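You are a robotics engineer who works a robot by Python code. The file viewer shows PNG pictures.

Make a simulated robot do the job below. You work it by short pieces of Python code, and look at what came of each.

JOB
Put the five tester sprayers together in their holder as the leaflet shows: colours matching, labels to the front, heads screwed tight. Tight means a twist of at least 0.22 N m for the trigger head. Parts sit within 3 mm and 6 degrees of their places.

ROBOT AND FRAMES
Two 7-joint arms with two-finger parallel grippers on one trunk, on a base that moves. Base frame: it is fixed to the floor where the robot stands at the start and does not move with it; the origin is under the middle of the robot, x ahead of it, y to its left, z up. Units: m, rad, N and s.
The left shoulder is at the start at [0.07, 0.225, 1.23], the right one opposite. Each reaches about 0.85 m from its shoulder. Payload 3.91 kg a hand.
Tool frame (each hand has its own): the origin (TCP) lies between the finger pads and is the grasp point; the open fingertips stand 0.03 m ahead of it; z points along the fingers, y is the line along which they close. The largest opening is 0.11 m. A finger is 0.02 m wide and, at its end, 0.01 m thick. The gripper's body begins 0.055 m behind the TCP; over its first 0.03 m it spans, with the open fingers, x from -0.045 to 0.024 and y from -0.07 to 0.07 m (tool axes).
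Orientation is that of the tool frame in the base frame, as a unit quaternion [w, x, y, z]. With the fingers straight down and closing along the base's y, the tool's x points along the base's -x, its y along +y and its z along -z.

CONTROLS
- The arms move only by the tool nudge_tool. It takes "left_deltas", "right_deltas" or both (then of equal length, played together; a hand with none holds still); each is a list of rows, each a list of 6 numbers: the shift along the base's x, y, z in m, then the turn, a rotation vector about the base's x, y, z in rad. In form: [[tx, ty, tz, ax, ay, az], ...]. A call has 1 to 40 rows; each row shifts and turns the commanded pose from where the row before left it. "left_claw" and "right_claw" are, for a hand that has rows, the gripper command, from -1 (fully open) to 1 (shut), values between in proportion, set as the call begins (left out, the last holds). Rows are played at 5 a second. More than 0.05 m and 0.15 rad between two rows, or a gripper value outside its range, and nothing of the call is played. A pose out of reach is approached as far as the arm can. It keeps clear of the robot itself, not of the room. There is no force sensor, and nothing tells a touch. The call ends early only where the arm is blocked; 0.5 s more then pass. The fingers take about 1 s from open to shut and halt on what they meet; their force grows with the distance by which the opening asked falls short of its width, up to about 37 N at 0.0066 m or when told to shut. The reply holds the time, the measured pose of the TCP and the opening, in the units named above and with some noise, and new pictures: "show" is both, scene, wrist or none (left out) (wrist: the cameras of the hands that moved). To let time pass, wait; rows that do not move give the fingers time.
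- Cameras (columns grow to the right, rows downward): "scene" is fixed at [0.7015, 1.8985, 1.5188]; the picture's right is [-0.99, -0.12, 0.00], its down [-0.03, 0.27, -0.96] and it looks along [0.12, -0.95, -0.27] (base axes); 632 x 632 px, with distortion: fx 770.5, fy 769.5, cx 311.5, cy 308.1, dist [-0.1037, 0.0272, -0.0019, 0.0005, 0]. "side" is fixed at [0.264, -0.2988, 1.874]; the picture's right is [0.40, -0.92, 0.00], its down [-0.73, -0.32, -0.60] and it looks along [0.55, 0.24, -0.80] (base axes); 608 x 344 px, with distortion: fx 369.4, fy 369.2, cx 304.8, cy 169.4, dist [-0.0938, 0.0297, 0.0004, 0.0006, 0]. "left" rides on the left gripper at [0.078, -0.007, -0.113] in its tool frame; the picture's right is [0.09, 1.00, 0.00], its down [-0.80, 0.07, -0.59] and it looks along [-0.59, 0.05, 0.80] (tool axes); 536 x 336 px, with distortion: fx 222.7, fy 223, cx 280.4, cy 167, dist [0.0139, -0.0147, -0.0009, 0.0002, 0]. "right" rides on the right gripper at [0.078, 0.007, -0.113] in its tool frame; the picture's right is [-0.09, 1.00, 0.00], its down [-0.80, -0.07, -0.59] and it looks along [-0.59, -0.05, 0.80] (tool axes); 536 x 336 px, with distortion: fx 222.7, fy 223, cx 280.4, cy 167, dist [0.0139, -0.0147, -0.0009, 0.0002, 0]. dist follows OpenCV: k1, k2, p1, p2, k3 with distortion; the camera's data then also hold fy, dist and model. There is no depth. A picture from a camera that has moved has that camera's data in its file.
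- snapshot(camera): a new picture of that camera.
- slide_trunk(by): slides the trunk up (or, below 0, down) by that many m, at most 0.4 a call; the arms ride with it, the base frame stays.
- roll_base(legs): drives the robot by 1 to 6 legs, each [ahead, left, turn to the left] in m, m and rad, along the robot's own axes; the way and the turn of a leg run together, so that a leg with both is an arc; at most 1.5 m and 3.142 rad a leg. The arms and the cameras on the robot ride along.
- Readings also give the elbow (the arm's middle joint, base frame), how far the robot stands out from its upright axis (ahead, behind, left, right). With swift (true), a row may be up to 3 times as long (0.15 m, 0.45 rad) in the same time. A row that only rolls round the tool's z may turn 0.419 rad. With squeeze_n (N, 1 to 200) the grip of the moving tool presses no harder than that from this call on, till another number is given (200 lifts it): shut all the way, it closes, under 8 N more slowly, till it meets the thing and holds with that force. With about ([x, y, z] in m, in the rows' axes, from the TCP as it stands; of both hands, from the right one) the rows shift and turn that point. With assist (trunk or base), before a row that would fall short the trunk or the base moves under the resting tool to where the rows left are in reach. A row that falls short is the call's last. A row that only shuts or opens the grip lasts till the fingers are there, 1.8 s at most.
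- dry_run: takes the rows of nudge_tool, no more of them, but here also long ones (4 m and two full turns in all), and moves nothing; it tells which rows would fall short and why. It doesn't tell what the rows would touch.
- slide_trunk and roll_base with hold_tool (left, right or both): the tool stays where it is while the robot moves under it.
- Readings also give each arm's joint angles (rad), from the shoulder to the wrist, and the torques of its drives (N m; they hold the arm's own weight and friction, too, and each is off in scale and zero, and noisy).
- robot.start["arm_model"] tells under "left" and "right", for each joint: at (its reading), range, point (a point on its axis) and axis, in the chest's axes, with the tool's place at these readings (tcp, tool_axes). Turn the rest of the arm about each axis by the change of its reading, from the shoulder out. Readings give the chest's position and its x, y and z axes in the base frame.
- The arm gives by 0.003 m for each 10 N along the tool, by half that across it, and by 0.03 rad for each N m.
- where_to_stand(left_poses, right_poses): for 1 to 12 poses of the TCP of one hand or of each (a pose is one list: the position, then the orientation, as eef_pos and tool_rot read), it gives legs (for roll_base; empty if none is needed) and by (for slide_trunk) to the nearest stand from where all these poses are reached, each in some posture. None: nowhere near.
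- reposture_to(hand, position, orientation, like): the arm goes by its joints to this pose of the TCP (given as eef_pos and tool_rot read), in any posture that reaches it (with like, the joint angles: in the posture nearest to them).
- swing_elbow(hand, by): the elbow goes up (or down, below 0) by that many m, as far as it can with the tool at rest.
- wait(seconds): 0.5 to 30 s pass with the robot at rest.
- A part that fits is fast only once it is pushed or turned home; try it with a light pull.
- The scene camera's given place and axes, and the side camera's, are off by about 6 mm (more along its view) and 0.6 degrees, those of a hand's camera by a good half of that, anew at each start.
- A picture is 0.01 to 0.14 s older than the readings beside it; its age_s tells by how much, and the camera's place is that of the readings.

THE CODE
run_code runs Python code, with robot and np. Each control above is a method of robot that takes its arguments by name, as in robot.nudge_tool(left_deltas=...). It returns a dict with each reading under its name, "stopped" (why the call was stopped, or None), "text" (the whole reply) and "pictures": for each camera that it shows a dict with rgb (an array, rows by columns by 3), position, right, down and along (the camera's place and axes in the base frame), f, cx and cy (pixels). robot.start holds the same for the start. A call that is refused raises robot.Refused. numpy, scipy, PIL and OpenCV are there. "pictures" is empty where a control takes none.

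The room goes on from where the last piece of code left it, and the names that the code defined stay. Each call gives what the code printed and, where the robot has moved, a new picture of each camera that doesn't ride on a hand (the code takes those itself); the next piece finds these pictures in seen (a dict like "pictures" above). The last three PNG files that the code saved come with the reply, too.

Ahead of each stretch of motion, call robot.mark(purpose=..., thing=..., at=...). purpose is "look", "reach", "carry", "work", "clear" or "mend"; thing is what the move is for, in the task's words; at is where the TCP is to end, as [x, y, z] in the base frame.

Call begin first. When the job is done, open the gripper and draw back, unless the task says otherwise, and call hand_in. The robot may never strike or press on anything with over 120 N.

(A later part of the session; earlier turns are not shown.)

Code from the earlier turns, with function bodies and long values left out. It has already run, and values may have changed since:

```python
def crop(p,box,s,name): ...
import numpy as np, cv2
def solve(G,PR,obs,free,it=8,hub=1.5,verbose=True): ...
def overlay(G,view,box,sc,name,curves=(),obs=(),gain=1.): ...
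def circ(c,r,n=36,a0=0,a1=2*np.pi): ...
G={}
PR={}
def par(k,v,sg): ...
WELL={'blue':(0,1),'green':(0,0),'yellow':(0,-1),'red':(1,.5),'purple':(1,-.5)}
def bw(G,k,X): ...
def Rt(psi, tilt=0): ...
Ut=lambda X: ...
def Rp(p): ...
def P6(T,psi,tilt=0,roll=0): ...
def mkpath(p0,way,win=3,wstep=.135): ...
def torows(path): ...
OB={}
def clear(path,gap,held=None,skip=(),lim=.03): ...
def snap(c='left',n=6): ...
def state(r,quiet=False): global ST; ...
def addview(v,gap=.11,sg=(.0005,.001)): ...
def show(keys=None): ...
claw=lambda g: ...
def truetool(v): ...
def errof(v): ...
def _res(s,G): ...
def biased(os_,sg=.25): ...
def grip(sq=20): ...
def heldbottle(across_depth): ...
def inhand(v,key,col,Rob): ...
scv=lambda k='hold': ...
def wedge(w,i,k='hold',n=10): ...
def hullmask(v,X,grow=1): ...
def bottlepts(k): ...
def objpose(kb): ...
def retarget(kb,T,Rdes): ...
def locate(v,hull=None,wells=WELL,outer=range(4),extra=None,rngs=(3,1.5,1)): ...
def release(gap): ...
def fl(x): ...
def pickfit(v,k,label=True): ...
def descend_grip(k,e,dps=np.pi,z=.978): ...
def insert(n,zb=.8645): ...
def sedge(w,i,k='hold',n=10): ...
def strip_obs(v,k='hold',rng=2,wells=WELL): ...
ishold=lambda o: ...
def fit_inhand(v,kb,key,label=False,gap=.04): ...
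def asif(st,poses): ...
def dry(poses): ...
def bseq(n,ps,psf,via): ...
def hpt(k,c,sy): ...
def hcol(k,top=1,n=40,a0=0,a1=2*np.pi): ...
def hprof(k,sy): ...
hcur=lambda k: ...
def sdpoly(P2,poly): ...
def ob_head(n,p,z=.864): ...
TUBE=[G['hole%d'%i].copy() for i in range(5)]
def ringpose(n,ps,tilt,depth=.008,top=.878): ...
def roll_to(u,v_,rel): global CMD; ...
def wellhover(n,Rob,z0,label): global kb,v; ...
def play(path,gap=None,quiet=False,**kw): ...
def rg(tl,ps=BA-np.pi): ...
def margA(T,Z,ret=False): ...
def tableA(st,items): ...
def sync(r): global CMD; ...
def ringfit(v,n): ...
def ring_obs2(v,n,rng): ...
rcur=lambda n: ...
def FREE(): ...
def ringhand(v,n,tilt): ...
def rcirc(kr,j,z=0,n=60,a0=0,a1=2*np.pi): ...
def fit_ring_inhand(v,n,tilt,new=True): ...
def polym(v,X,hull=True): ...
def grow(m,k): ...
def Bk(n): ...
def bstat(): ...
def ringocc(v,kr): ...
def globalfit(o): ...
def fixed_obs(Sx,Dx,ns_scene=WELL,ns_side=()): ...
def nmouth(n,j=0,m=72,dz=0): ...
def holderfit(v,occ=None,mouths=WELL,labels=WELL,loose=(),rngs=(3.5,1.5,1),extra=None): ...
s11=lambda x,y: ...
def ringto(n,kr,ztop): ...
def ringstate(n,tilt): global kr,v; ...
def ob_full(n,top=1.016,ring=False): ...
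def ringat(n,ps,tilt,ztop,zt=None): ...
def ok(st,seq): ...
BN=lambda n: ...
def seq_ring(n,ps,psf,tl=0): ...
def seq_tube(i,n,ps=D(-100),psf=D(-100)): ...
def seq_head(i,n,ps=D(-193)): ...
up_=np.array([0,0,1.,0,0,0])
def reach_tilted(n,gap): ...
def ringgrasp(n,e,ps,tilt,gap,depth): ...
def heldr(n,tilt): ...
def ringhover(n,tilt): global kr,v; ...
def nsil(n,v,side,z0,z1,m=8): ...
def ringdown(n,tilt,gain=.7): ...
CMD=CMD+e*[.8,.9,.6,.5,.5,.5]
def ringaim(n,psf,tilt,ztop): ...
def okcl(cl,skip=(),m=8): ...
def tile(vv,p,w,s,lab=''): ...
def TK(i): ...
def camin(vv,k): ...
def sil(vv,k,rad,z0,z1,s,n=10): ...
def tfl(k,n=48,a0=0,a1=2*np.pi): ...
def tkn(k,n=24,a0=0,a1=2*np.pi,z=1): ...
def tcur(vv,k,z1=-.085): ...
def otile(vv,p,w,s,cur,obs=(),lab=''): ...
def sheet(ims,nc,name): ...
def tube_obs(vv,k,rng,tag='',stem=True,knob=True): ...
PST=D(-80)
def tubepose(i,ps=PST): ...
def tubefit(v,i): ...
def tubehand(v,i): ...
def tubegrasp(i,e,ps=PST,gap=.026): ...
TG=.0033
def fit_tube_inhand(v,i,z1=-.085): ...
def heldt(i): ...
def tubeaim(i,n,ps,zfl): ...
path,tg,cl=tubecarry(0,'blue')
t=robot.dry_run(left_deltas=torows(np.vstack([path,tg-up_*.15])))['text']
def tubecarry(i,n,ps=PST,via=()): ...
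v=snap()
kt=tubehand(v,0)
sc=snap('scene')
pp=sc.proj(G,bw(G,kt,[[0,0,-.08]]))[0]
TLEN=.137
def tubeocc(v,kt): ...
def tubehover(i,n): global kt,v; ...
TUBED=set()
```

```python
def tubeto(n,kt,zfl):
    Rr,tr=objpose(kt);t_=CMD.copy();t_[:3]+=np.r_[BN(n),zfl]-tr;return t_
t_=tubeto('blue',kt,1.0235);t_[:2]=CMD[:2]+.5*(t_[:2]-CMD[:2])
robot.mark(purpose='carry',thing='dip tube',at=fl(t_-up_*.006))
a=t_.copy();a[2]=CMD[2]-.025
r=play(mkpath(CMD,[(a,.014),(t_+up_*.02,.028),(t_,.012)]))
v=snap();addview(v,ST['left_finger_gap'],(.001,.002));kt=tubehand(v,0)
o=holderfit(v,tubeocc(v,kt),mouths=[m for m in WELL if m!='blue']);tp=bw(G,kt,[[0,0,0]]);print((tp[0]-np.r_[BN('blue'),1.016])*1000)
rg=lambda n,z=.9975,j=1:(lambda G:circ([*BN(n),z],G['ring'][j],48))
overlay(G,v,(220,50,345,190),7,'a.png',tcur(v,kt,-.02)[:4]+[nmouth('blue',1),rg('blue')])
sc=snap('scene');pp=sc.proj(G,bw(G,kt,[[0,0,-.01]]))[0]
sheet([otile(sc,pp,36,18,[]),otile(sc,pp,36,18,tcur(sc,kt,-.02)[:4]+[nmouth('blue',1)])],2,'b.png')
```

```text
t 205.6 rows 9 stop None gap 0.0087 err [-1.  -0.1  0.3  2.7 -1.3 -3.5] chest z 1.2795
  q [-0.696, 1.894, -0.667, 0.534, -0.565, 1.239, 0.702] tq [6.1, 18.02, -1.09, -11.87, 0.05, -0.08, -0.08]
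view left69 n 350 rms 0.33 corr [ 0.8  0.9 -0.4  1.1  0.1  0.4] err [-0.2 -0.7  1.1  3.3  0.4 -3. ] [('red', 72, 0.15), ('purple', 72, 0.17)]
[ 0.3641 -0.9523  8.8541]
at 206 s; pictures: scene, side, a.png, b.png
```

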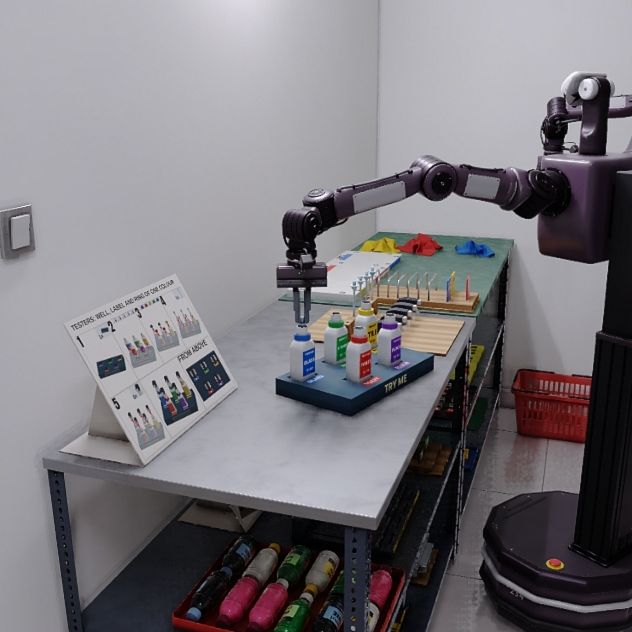

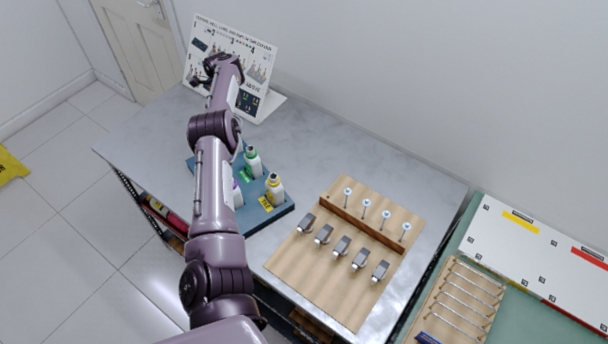

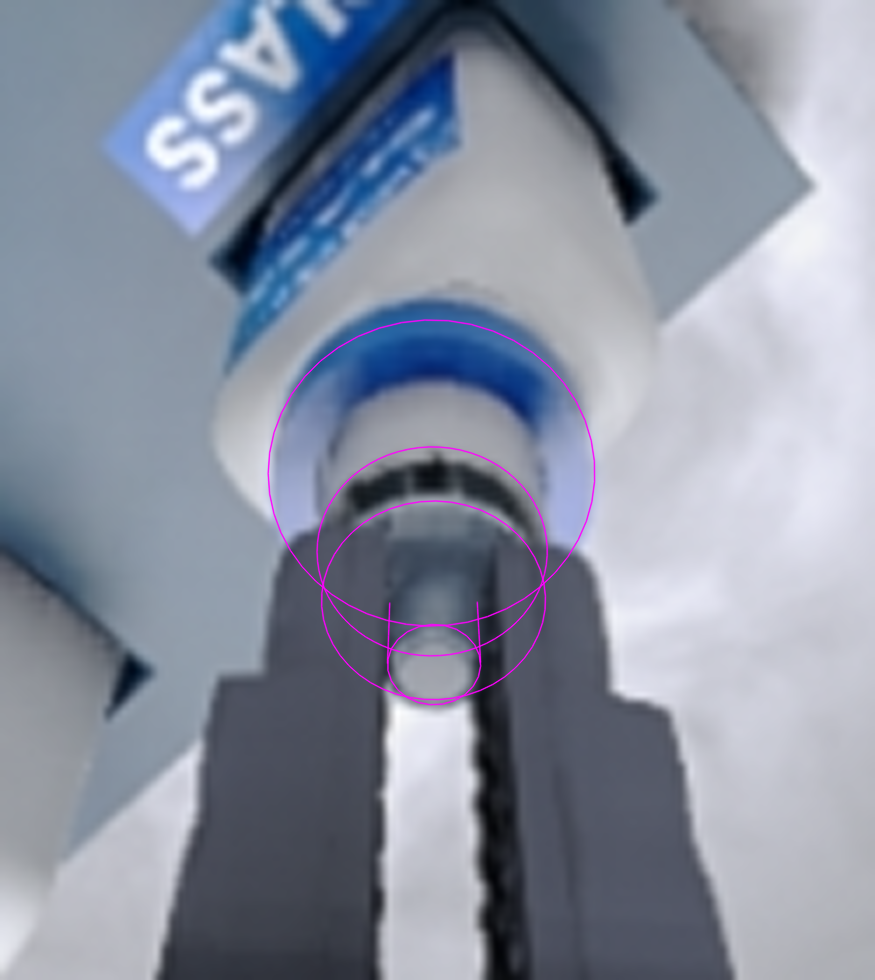

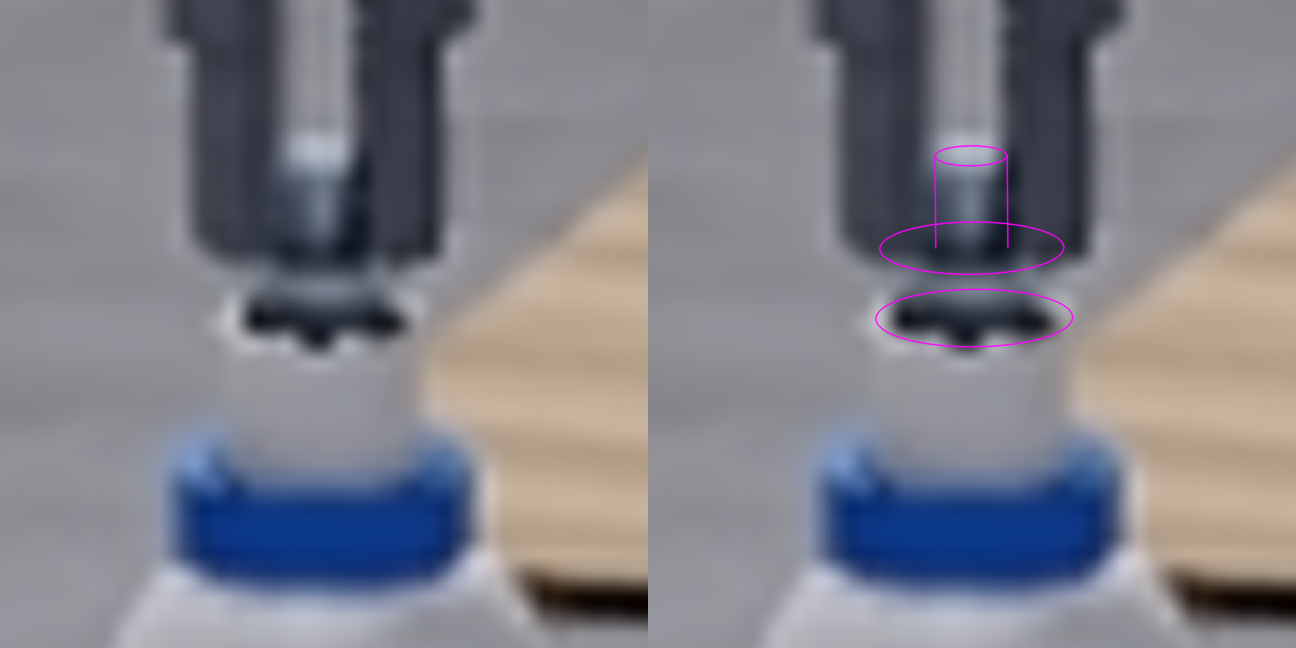

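```python
t_=tubeto('blue',kt,1.0158);t_[:2]=CMD[:2]+.7*(t_[:2]-CMD[:2])
robot.mark(purpose='work',thing='dip tube',at=fl(t_))
r=play(mkpath(CMD,[(t_,.004)]))
def tubeseat(i,n):
    global v,kt
    v=snap();addview(v,ST['left_finger_gap'],(.001,.002));kt=tubehand(v,i)
    o=holderfit(v,tubeocc(v,kt),mouths=[m for m in WELL if m!=n and m not in TUBED]);tp=bw(G,kt,[[0,0,0]]);print('flange-neck top',((tp[0]-np.r_[BN(n),1.016])*1000).round(1))
    sc=snap('scene');pp=sc.proj(G,bw(G,kt,[[0,0,-.005]]))[0];ph=v.proj(G,bw(G,kt,[[0,0,-.005]]))[0]
    cur=lambda w:tcur(w,kt,-.02)[:4]+[nmouth(n,1)]
    sheet([otile(v,ph,72,7,[]),otile(v,ph,72,7,cur(v)),otile(sc,pp,36,14,[])],3,'b.png');return tp[0]
tp=tubeseat(0,'blue')
```

```text
t 207.1 rows 5 stop None gap 0.0087 err [ 0.  -0.3  2.4  2.2  0.4 -1.7] chest z 1.2786
  q [-0.728, 1.878, -0.644, 0.524, -0.532, 1.234, 0.726] tq [5.42, 15.66, -1.5, -8.44, -0.14, -0.19, -0.03]
view left71 n 339 rms 0.34 corr [-0.3 -0.3 -0.3 -1.5 -1.1  0.3] err [ 0.1 -0.   2.7  2.9  0.8 -1.6] [('red', 72, 0.16), ('purple', 72, 0.12)]
flange-neck top [0.4 0.  1.4]
at 207 s; pictures: scene, side, b.png
```

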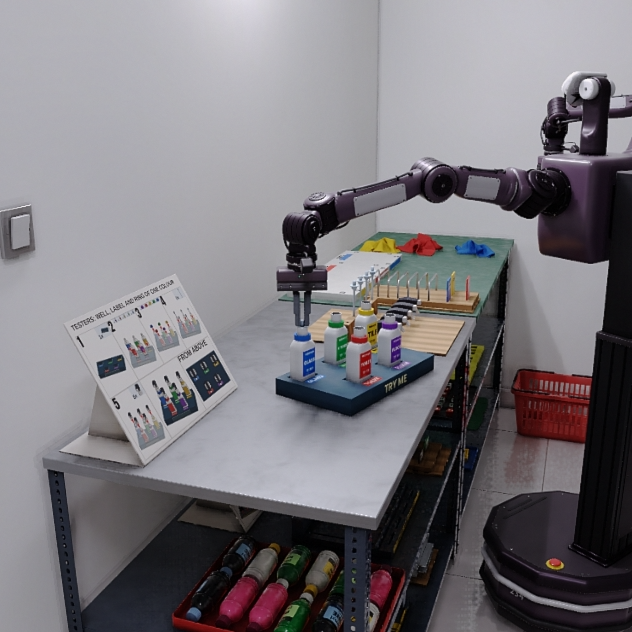

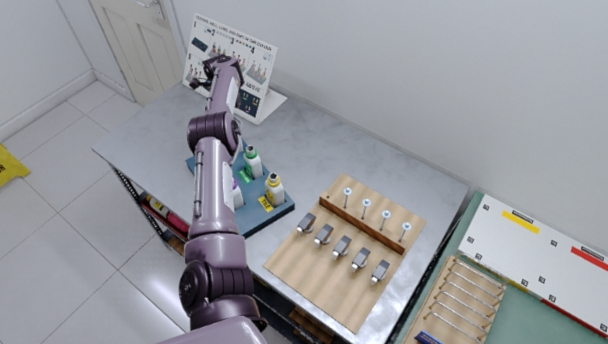

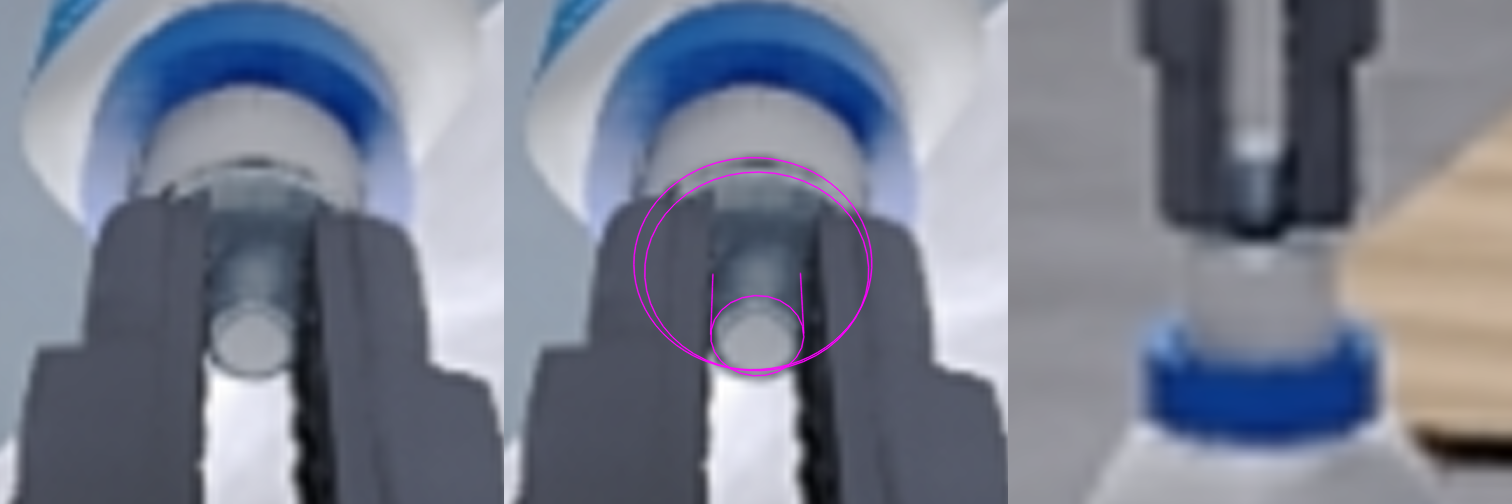

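```python
def tubedone(i,n):
    TUBED.add(n);ob_full(n,top=1.030,ring=True)
def tubego(i,frm,via=()):
    hv=tubepose(i)+up_*.022
    a=CMD+up_*.03;u=(hv-CMD)[:2];L=np.linalg.norm(u);u=u/L
    b=CMD.copy();b[:2]+=u*.05;b[2]=1.095; d=hv.copy();d[:2]-=u*.025;d[2]+=.024
    path=mkpath(CMD,[(a,.016),(b,.035)]+list(via)+[(d,.046),(hv,.018)])
    cl=clear(path,.028);print(len(path),cl)
    t=robot.dry_run(left_deltas=torows(np.vstack([path,hv-up_*.025])))['text'];assert 'every' in t,t
    okcl(cl,('B'+frm,'T%d'%i),12)
    robot.mark(purpose='clear',thing='dip tube',at=fl(a));release(.028)
    robot.mark(purpose='reach',thing='dip tube',at=fl(hv))
    r=play(path,.028)
    v=snap();addview(v,ST['left_finger_gap'],(.001,.002))
    e,o=tubefit(v,i)
    overlay(G,v,(190,20,370,190),4,'a.png',tcur(v,TK(i))+(tcur(v,TK(i+1)) if i<4 else []),o);return v,e
tubedone(0,'blue')
v,e=tubego(1,'blue')
crop(seen['scene'] if False else snap('scene').rgb,(280,310,420,400),8,'b.png')
```

```text
17 {'T1': 13, 'Bblue': 2}
open 0.0277 t 207.8
t 211.5 rows 16 stop None gap 0.0278 err [-0.9 -1.   0.1  2.5 -1.3 -1. ] chest z 1.279
  q [-0.499, 2.224, 0.093, 1.627, -1.031, 0.534, 1.393] tq [13.65, 10.81, 5.19, -5.56, 0.06, -0.05, 0.0]
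tu1 [ 847.2 -178.7    0.5    7.7] err [-0.9 -2.6 -2.5  2.3 -1.4 -0.9] [('fl1', 36, 0.34, 0.34), ('ks1', 2, -0.64, 0.02), ('ks1', 2, 0.54, 0.13), ('st1', 9, -0.07, 0.23), ('st1', 8, -0.04, 0.23), ('fl2', 12, 0.01, 0.04)]
at 211 s; pictures: scene, side, a.png, b.png
```

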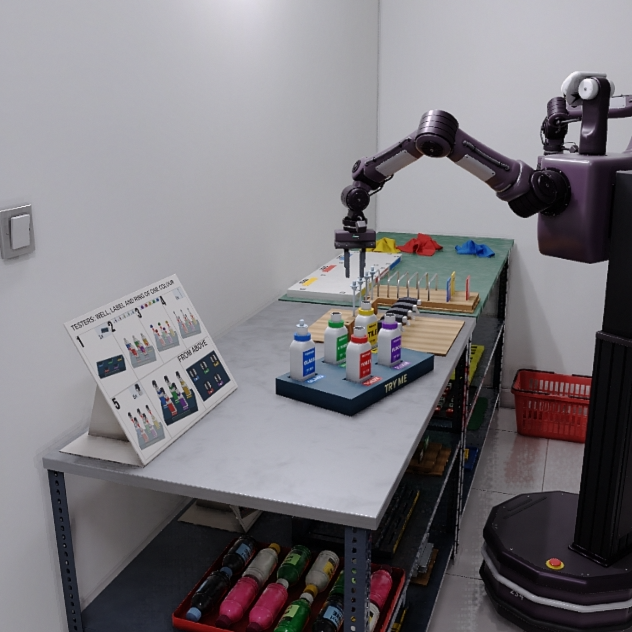

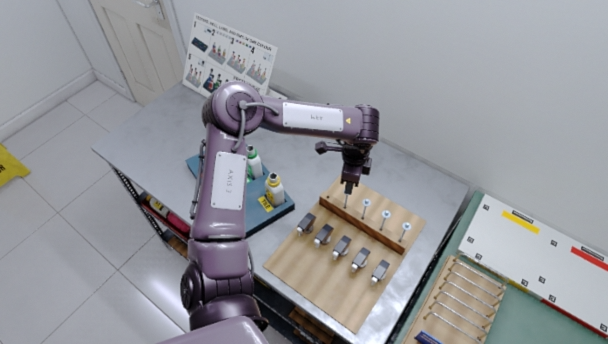

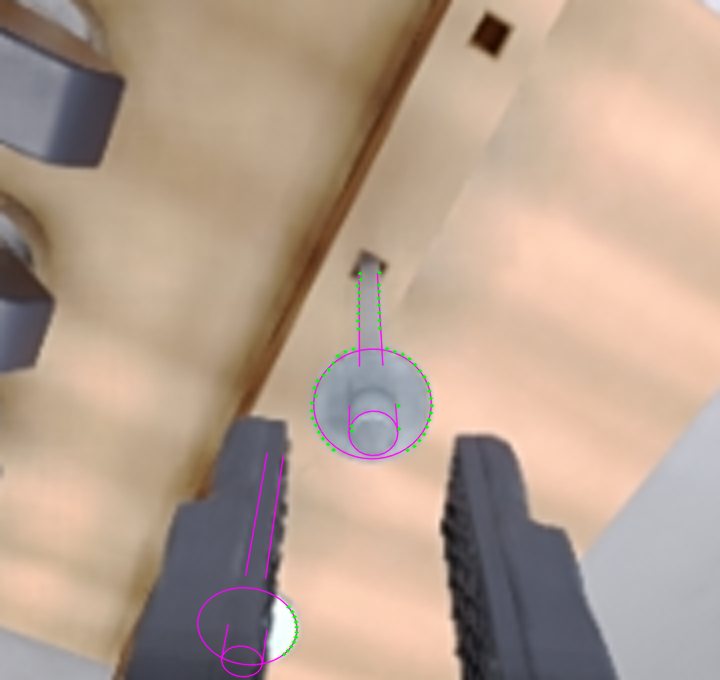

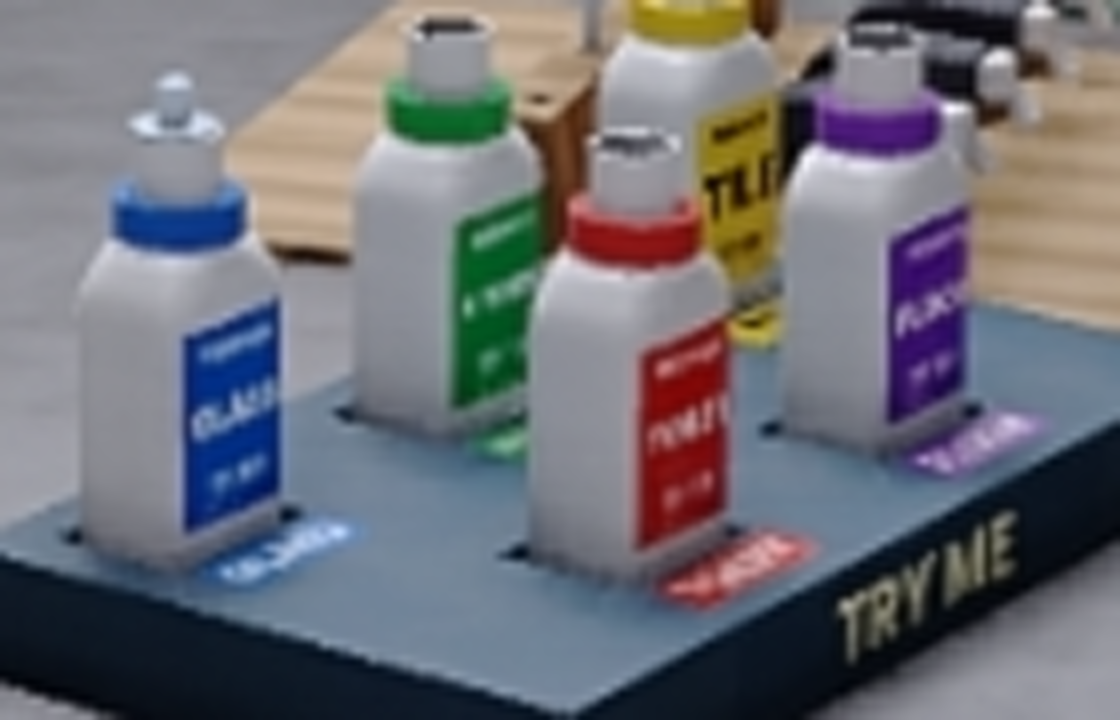

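```python
TB0=np.array([.0117,.0047,.012,.0027])
def tubefit(v,i):
    k='tu%d'%i;PR[k]=(np.r_[G[k][:2],0,0],np.array([.001,.001,.008,.008]));PR['tb']=(TB0.copy(),np.array([.001,.0005,.0003,.0005]))
    PR['v_'+v.name]=(np.zeros(6),np.array([.0007]*3+[.002]*3));G['v_'+v.name][:]=0
    for rr in(3,1.5,1):
        o=tube_obs(v,TK(i),rr,str(i));solve(G,PR,o,['v_'+v.name,k,'tb'],verbose=False)
    e=errof(v);print(k,(G[k]*1000).round(1),'tb',(G['tb']*1000).round(1),'err',(e*1000).round(1),[(x.tag,len(x.uv),float(x.res(G).mean().round(2)),float(x.res(G).std().round(2))) for x in o]);G['tb'][:]=TB0;return e,o
G['tu1'][:2]=[.8471,-.1790]
e,o=tubefit(v,1)
def tubegrasp(i,e,ps=PST,gap=.028):
    g=tubepose(i,ps);g[:3]-=Rp(g)[:,1]*.0003;g=g-e*[.8,.8,.3,.5,.5,.5]
    robot.mark(purpose='reach',thing='dip tube',at=fl(g))
    r=play(mkpath(CMD,[(g,.009)]),gap);r=grip(15)
    v=snap();addview(v,ST['left_finger_gap'],(.001,.002))
    assert .007<ST['left_finger_gap']<.0105
    par('it%d'%i,[0,0.0003,.03+TG,0,0,0],[.001,.0003,.0006,.006,.006,1e-4]);kt,o=fit_tube_inhand(v,i)
    overlay(G,v,(220,50,345,190),4,'b.png',tcur(v,kt),o)
    return v,kt,o
assert abs(e[:3]).max()<.003
v,kt,o=tubegrasp(1,e)
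r=tubecarry(1,'red');tp=tubehover(1,'red')
```

```text
tu1 [ 847.5 -178.8   -0.7    6.5] tb [12.1  4.1 12.   2.6] err [-1.  -1.1  0.3  2.5 -1.4 -0.9] [('fl1', 43, 0.01, 0.32), ('ks1', 3, -0.47, 0.23), ('st1', 9, -0.0, 0.13), ('st1', 8, 0.01, 0.2)]
t 213.5 rows 5 stop None gap 0.0278 err [-0.8  0.8 -0.3  3.5 -1.3 -2.5] chest z 1.279
  q [-0.546, 2.199, 0.094, 1.623, -0.993, 0.499, 1.398] tq [13.22, 10.5, 5.53, -5.99, 0.07, 0.07, -0.09]
gap 0.0087 t 215.0 [12.69, 11.33, 5.7, -6.09, -0.04, 0.04, -0.07]
it1 [-1.5  0.  33.2  2.9 -1.2 -0. ] [0.3 0.2 0.6 3.1 5.9 0.1] [('fl', 16, -0.03, 0.49), ('st', 18, 0.16, 0.07), ('st', 16, 0.25, 0.38)]
21 {'*rack': -13, '*board': 2, '*Bred': 10}
t 219.5 rows 20 stop None gap 0.0087 err [-0.3  1.6 -0.9 -8.1 -1.3 -1.8] chest z 1.2788
  q [0.227, 2.318, -1.134, 1.105, -1.199, 0.995, 0.18] tq [1.16, 20.15, 2.68, -8.81, -0.08, -0.1, -0.02]
it1 [-1.   0.4 33.3  5.8 -0.8 -0. ] [0.2 0.2 0.4 2.7 5.9 0.1] [('fl', 16, -0.05, 0.52), ('st', 9, -0.18, 0.12), ('st', 13, -0.19, 0.36)]
view left76 n 413 rms 0.33 corr [-0.4 -0.  -0.1  0.3 -0.9  0.4] err [ 0.4  1.6 -0.9 -6.6 -0.9 -1.7] [('red', 58, 0.12), ('purple', 72, 0.14)]
flange-neck [1.1 2.2] tip-neck [0.1 2.1] tip z 1.0251
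{'blue': ([-0.6, -0.2], -1.1), 'green': ([-0.4, 0.8], 0.3), 'yellow': ([-0.1, 0.6], -1.5), 'red': ([0.0, -0.3], 0.5), 'purple': ([-0.0, 0.2], 1.1)}
at 219 s; pictures: scene, side, b.png, a.png
```

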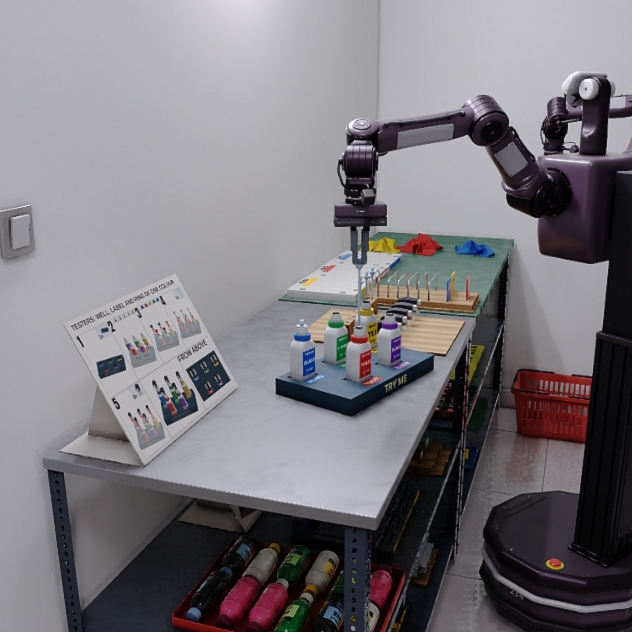

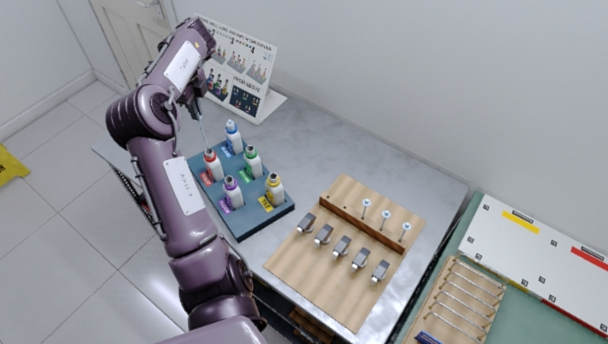

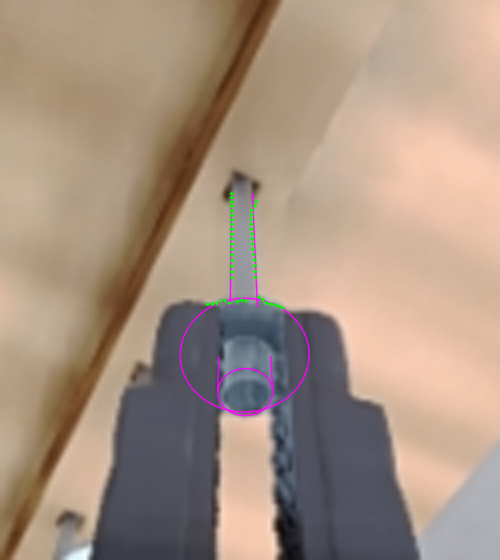

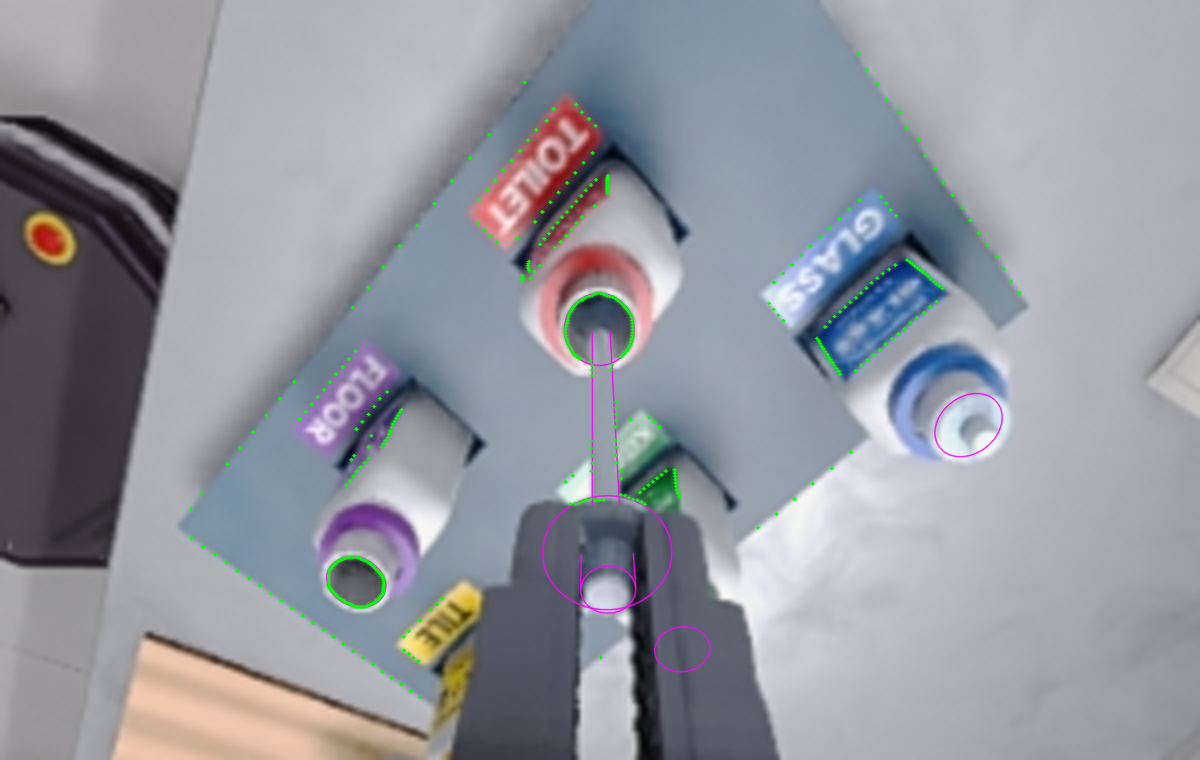

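```python
def tubedown(i,n):
    global v,kt
    t_=tubeto(n,kt,1.0235);t_[:2]=CMD[:2]+.6*(t_[:2]-CMD[:2])
    robot.mark(purpose='carry',thing='dip tube',at=fl(t_-up_*.006))
    a=t_.copy();a[2]=CMD[2]-.025
    r=play(mkpath(CMD,[(a,.014),(t_+up_*.02,.028),(t_,.012)]))
    v=snap();addview(v,ST['left_finger_gap'],(.001,.002));kt=tubehand(v,i)
    o=holderfit(v,tubeocc(v,kt),mouths=[m for m in WELL if m!=n and m not in TUBED]);d=bw(G,kt,[[0,0,0]])[0]-np.r_[BN(n),1.016];print('above seat',(d*1000).round(1))
    assert np.hypot(*d[:2])<.004 and .004<d[2]<.011
    t_=tubeto(n,kt,1.0158);t_[:2]=CMD[:2]+.75*(t_[:2]-CMD[:2])
    robot.mark(purpose='work',thing='dip tube',at=fl(t_))
    r=play(mkpath(CMD,[(t_,.004)]));return tubeseat(i,n)
tp=tubedown(1,'red')
```

```text
t 221.6 rows 9 stop None gap 0.0087 err [-0.3  2.  -0.5  3.1  0.1  2.3] chest z 1.2788
  q [0.536, 2.142, -1.326, 1.239, -1.03, 0.675, 0.351] tq [0.3, 18.64, 4.16, -6.89, 0.09, -0.07, -0.05]
view left77 n 283 rms 0.38 corr [ 0.6  0.3  1.4  0.  -1.4 -0.6] err [ 0.1  1.5 -0.3  2.6 -0.2  3.4] []
above seat [0.5 0.2 8. ]
t 222.8 rows 5 stop None gap 0.0087 err [ 0.9  1.7  0.5  2.3 -1.2  4.3] chest z 1.2789
  q [0.548, 2.131, -1.34, 1.243, -1.019, 0.665, 0.358] tq [0.17, 16.89, 3.51, -6.22, 0.07, -0.05, 0.01]
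view left78 n 267 rms 0.35 corr [-0.6 -0.1 -0.8 -0.8  0.9  0.1] err [ 0.6  1.2  1.   1.8 -0.5  4.6] []
flange-neck top [ 0.6 -0.6  1.1]
at 223 s; pictures: scene, side, b.png
```

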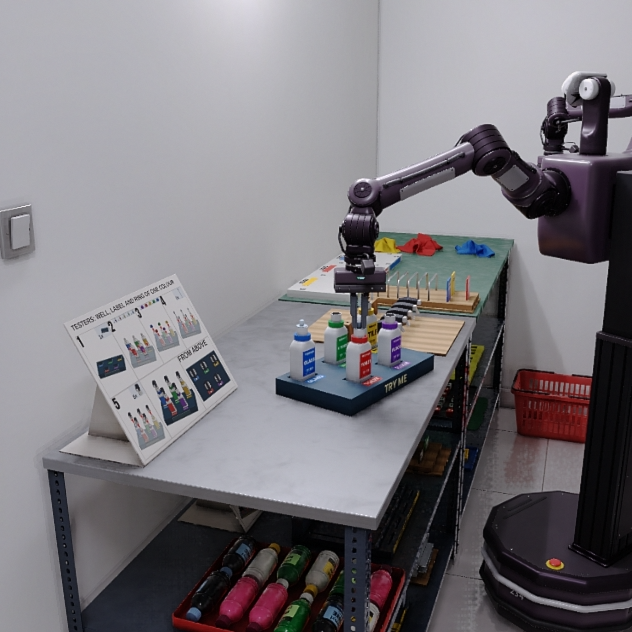

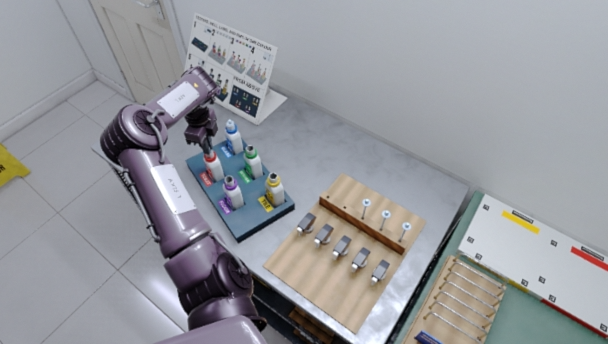

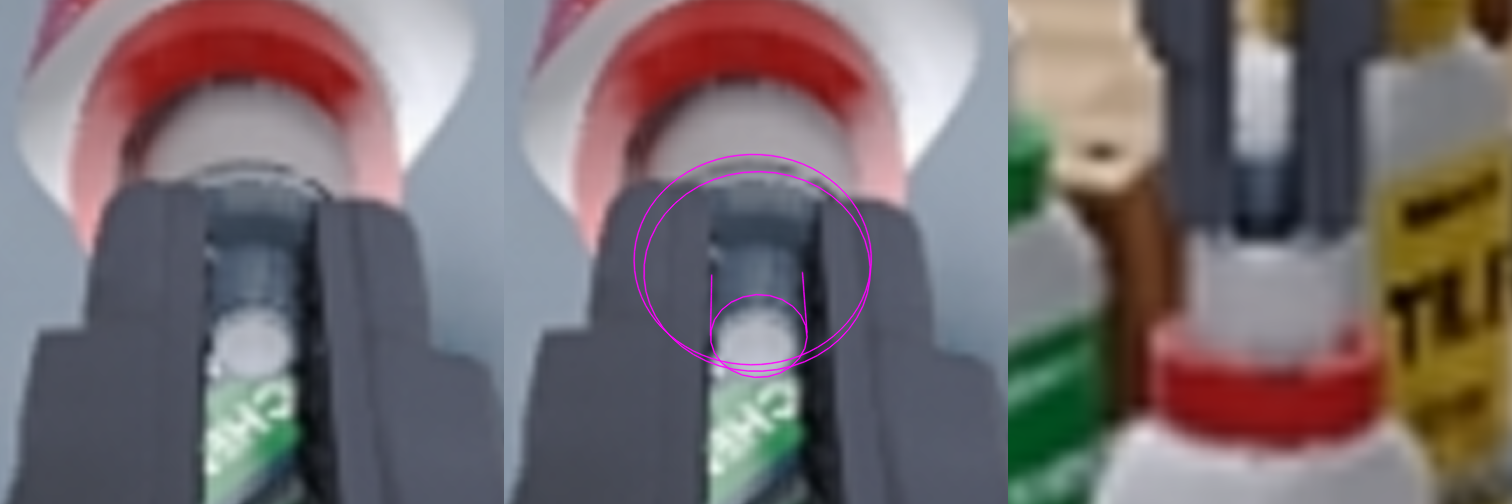

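```python
tubedone(1,'red')
v,e=tubego(2,'red')
assert abs(e[:3]).max()<.0035 and np.linalg.norm(G['tu2'][:2]-TUBE[2])<.003
v,kt,o=tubegrasp(2,e)
r=tubecarry(2,'purple');tp=tubehover(2,'purple')
```

```text
18 {'T2': 13, 'Bred': 1}
open 0.0282 t 223.6
t 227.4 rows 17 stop None gap 0.0282 err [-1.3  0.5  0.2  3.5 -2.5  4. ] chest z 1.2802
  q [-0.637, 2.292, 0.271, 1.623, -1.035, 0.529, 1.52] tq [14.19, 8.57, 6.34, -6.48, 0.11, 0.03, -0.01]
tu2 [ 833.8 -241.    -0.7    2.7] tb [11.9  3.9 12.   2.6] err [-1.5  0.4 -0.7  1.8 -2.4  3.4] [('fl2', 41, -0.0, 0.28), ('ks2', 5, -0.37, 0.17), ('st2', 10, -0.01, 0.08), ('st2', 8, -0.03, 0.6)]
t 228.8 rows 5 stop None gap 0.0282 err [-0.6  0.2  0.   1.7 -2.5  5.5] chest z 1.2802
  q [-0.7, 2.288, 0.281, 1.607, -0.991, 0.501, 1.532] tq [15.35, 8.7, 5.66, -5.53, 0.02, -0.08, -0.03]
gap 0.0086 t 230.6 [15.76, 7.88, 5.52, -5.54, -0.02, -0.01, -0.06]
it2 [-0.2  0.2 33.3  5.9 -1.2  0. ] [0.3 0.2 0.6 2.9 5.9 0.1] [('fl', 19, 0.01, 0.29), ('st', 17, 0.06, 0.08), ('st', 17, 0.11, 0.5)]
20 {'*rack': -12, '*board': 2, '*Bpurple': 10}
t 234.8 rows 19 stop None gap 0.0086 err [-1.  -0.  -0.7  2.8  1.1 -1.7] chest z 1.2783
  q [0.588, 2.539, -0.983, 1.726, -1.312, 0.73, 0.513] tq [-0.23, 12.95, 5.61, -6.96, 0.13, -0.05, -0.01]
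it2 [ 0.6  0.5 33.5  3.5  0.  -0. ] [0.2 0.2 0.4 2.7 5.9 0.1] [('fl', 16, 0.02, 0.63), ('st', 9, -0.33, 0.22), ('st', 18, -0.16, 0.32)]
view left82 n 371 rms 0.27 corr [ 0.2 -0.6 -0.3  0.3 -0.8 -1.4] err [-0.3  0.5 -0.4  2.4  3.9 -0.7] [('green', 72, 0.09), ('purple', 57, 0.09)]
flange-neck [0.5 1.7] tip-neck [0.  1.1] tip z 1.0255
{'blue': ([-0.5, -0.9], -0.3), 'green': ([-0.5, 0.6], 0.4), 'yellow': ([-0.1, 0.6], -1.5), 'red': ([-0.5, 0.4], -0.1), 'purple': ([-0.4, -0.3], -0.0)}
at 235 s; pictures: scene, side, b.png, a.png
```

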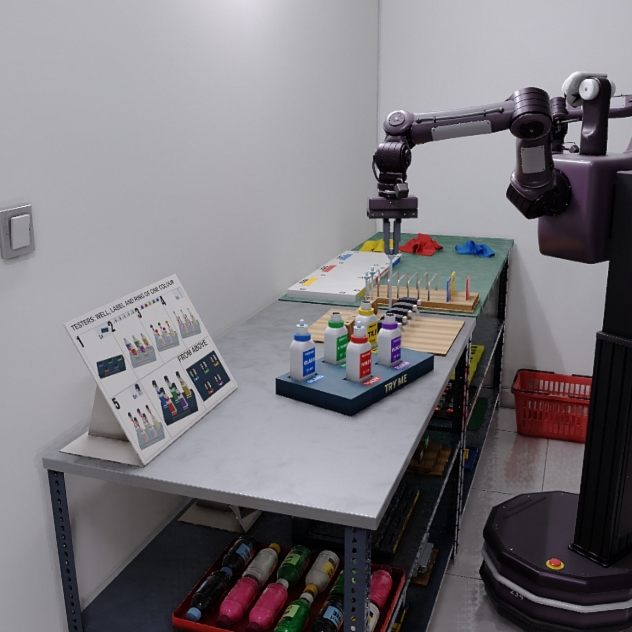

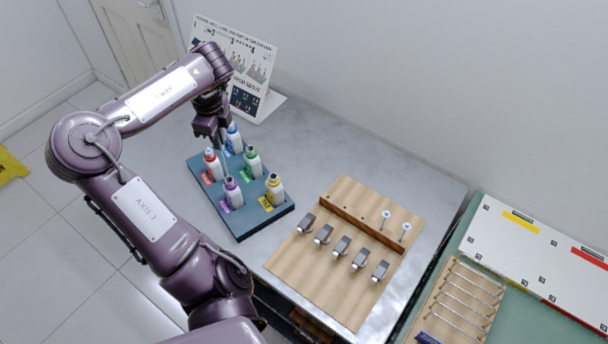

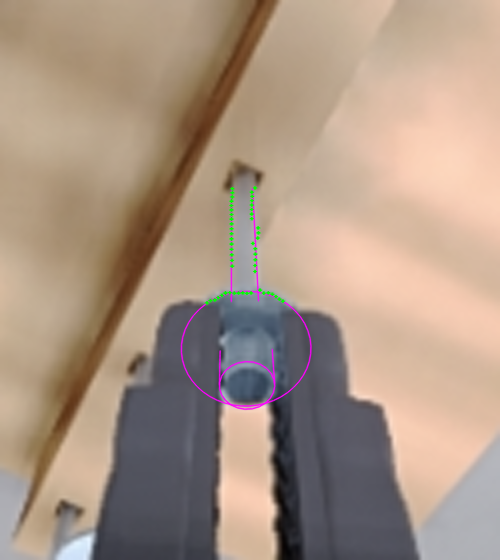

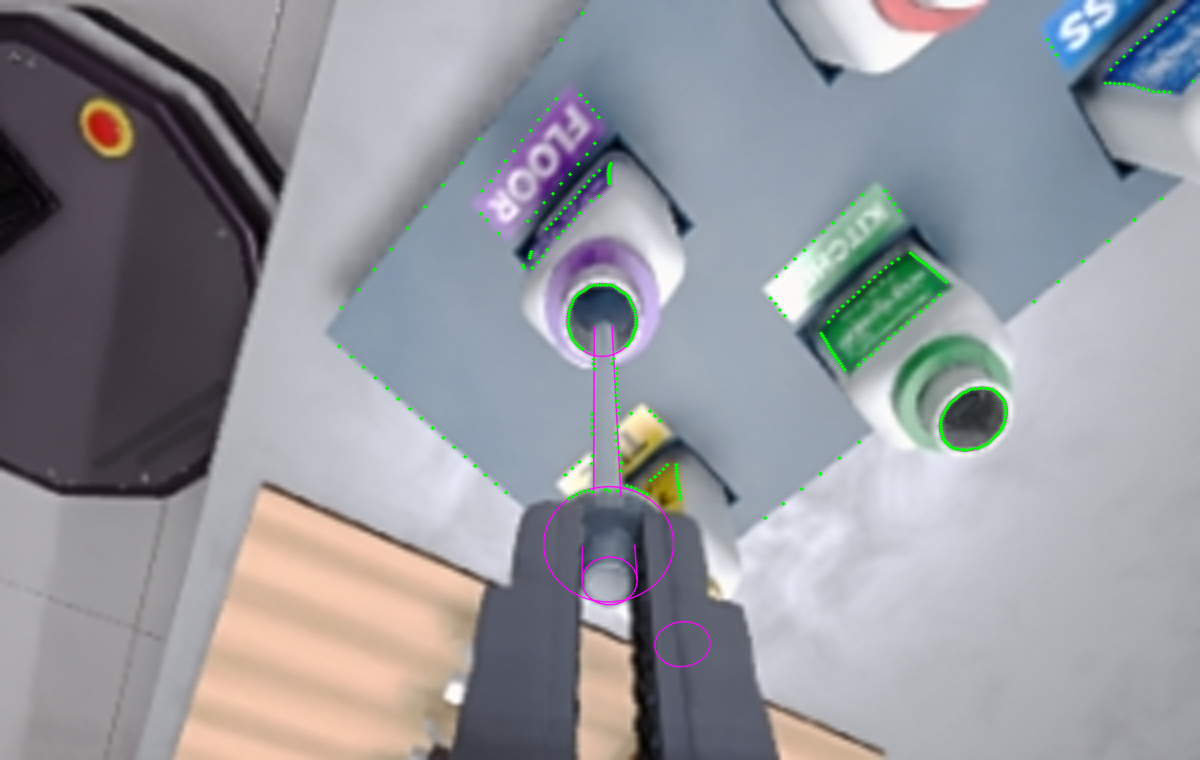

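```python
G['it2'][0]-=.0007
tp=tubedown(2,'purple')
```

```text
t 236.8 rows 9 stop None gap 0.0086 err [-0.4  1.7  1.2  1.7  3.1 -2.4] chest z 1.2783
  q [0.747, 2.358, -1.285, 1.826, -1.079, 0.442, 0.649] tq [-0.4, 12.03, 6.24, -4.49, 0.0, -0.09, -0.03]
view left83 n 292 rms 0.28 corr [-0.4  0.2  0.3 -0.5 -0.4 -0.3] err [-0.1  1.5  0.8  0.9  3.1 -1.4] [('green', 72, 0.12)]
above seat [0.4 1.1 8.7]
t 238.3 rows 5 stop None gap 0.0086 err [-1.   0.8  2.3  2.5  1.8  0.4] chest z 1.2786
  q [0.754, 2.347, -1.3, 1.831, -1.066, 0.426, 0.658] tq [-1.52, 9.68, 5.43, -3.65, 0.1, 0.32, -0.04]
view left84 n 287 rms 0.25 corr [ 0.   0.   0.1 -0.4 -1.2 -0.2] err [-0.7  1.1  2.6  1.7  1.6  0.5] [('green', 72, 0.12)]
flange-neck top [-0.5 -0.4  1.6]
at 238 s; pictures: scene, side, b.png
```

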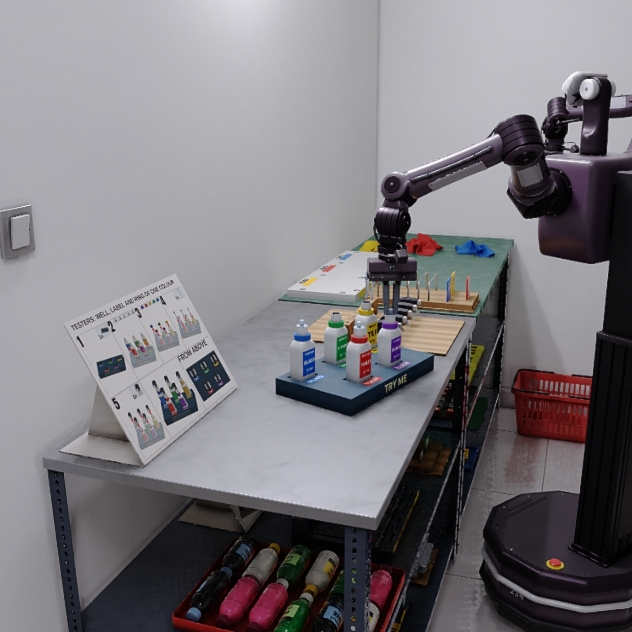

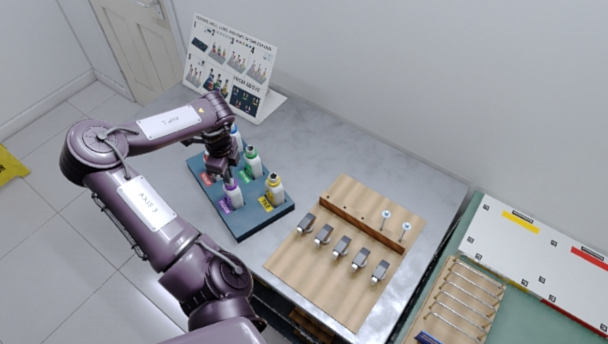

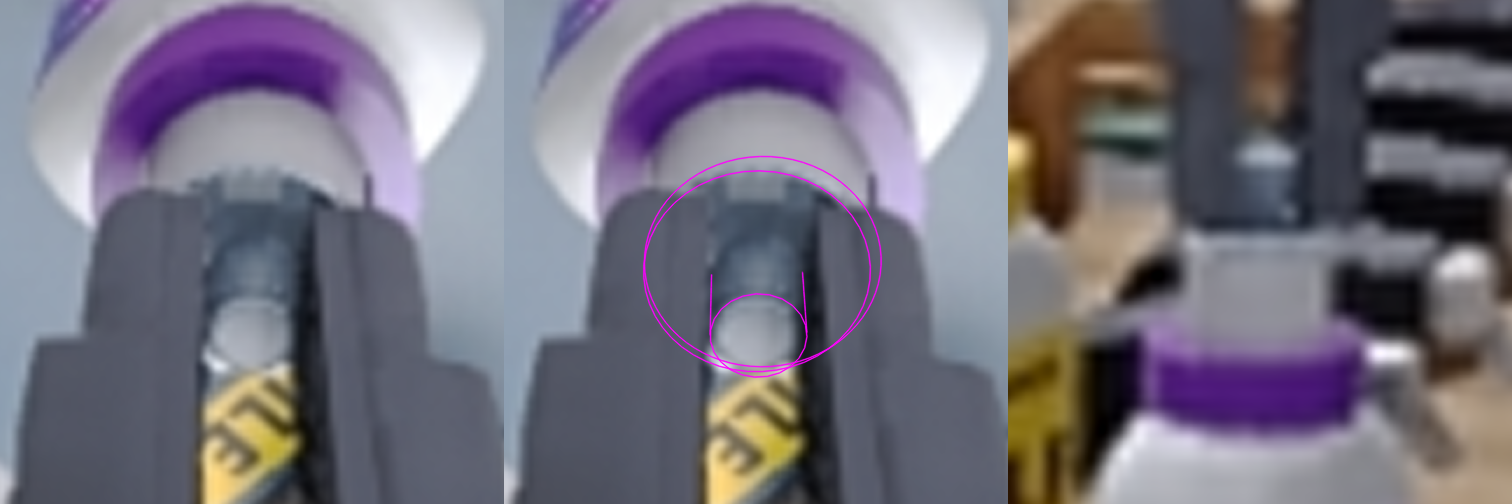

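```python
tubedone(2,'purple')
v,e=tubego(3,'purple')
assert abs(e[:3]).max()<.0035 and np.linalg.norm(G['tu3'][:2]-TUBE[3])<.003
v,kt,o=tubegrasp(3,e)
r=tubecarry(3,'green');tp=tubehover(3,'green')
```

```text
17 {'T3': 13, 'Bpurple': 1}
open 0.0282 t 239.2
t 243.6 rows 16 stop None gap 0.0282 err [-1.5  0.6 -0.9  4.3  0.7 -1.9] chest z 1.279
  q [-0.764, 2.417, 0.398, 1.569, -1.0, 0.571, 1.648] tq [16.33, 6.75, 5.42, -6.54, 0.1, 0.11, -0.06]
tu3 [ 819.1 -301.1   -5.2    0.7] tb [11.9  4.6 12.   3. ] err [-1.5 -0.  -1.6  4.6  0.4 -2.6] [('fl3', 38, -0.01, 0.26), ('ks3', 4, -0.16, 0.31), ('ks3', 5, 0.06, 0.06), ('st3', 10, 0.0, 0.07), ('st3', 8, -0.07, 0.37)]
t 244.9 rows 5 stop None gap 0.0282 err [-0.3  1.6 -0.1  5.3  1.7 -1. ] chest z 1.279
  q [-0.81, 2.407, 0.398, 1.566, -0.965, 0.538, 1.656] tq [17.0, 5.53, 5.24, -5.68, 0.11, -0.07, -0.01]
gap 0.0088 t 246.5 [16.71, 6.48, 5.47, -6.4, -0.01, 0.1, -0.07]
it3 [-1.6 -0.  33.   3.3  0.5 -0. ] [0.3 0.2 0.6 3.1 5.9 0.1] [('fl', 18, 0.0, 0.3), ('st', 18, -0.1, 0.13), ('st', 17, -0.04, 0.67)]
21 {'*rack': -13, '*board': 3, '*Bgreen': 10}
t 251.6 rows 20 stop None gap 0.0088 err [ 0.4 -0.1 -0.1  1.2  3.4  0.1] chest z 1.2791
  q [0.026, 2.313, -0.791, 1.173, -1.203, 0.962, 0.45] tq [5.55, 19.44, 3.28, -8.9, -0.02, -0.03, -0.01]
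it3 [-1.4  0.  33.1  3.3  0.6 -0. ] [0.2 0.2 0.4 2.4 5.9 0.1] [('fl', 19, 0.03, 0.4), ('st', 17, -0.01, 0.08), ('st', 19, -0.03, 0.16)]
view left88 n 302 rms 0.24 corr [-0.9  0.  -1.1 -1.1  0.2 -0.2] err [ 0.4  0.1 -0.2  1.   2.8  0.2] [('green', 58, 0.08), ('yellow', 72, 0.08)]
flange-neck [0.  0.3] tip-neck [-0.3 -0.1] tip z 1.0258
{'blue': ([-0.3, -1.3], 0.3), 'green': ([-0.2, 0.8], 0.2), 'yellow': ([0.1, 0.8], -1.5), 'red': ([-0.5, 0.4], -0.1), 'purple': ([-0.6, 0.4], -0.3)}
at 252 s; pictures: scene, side, b.png, a.png
```

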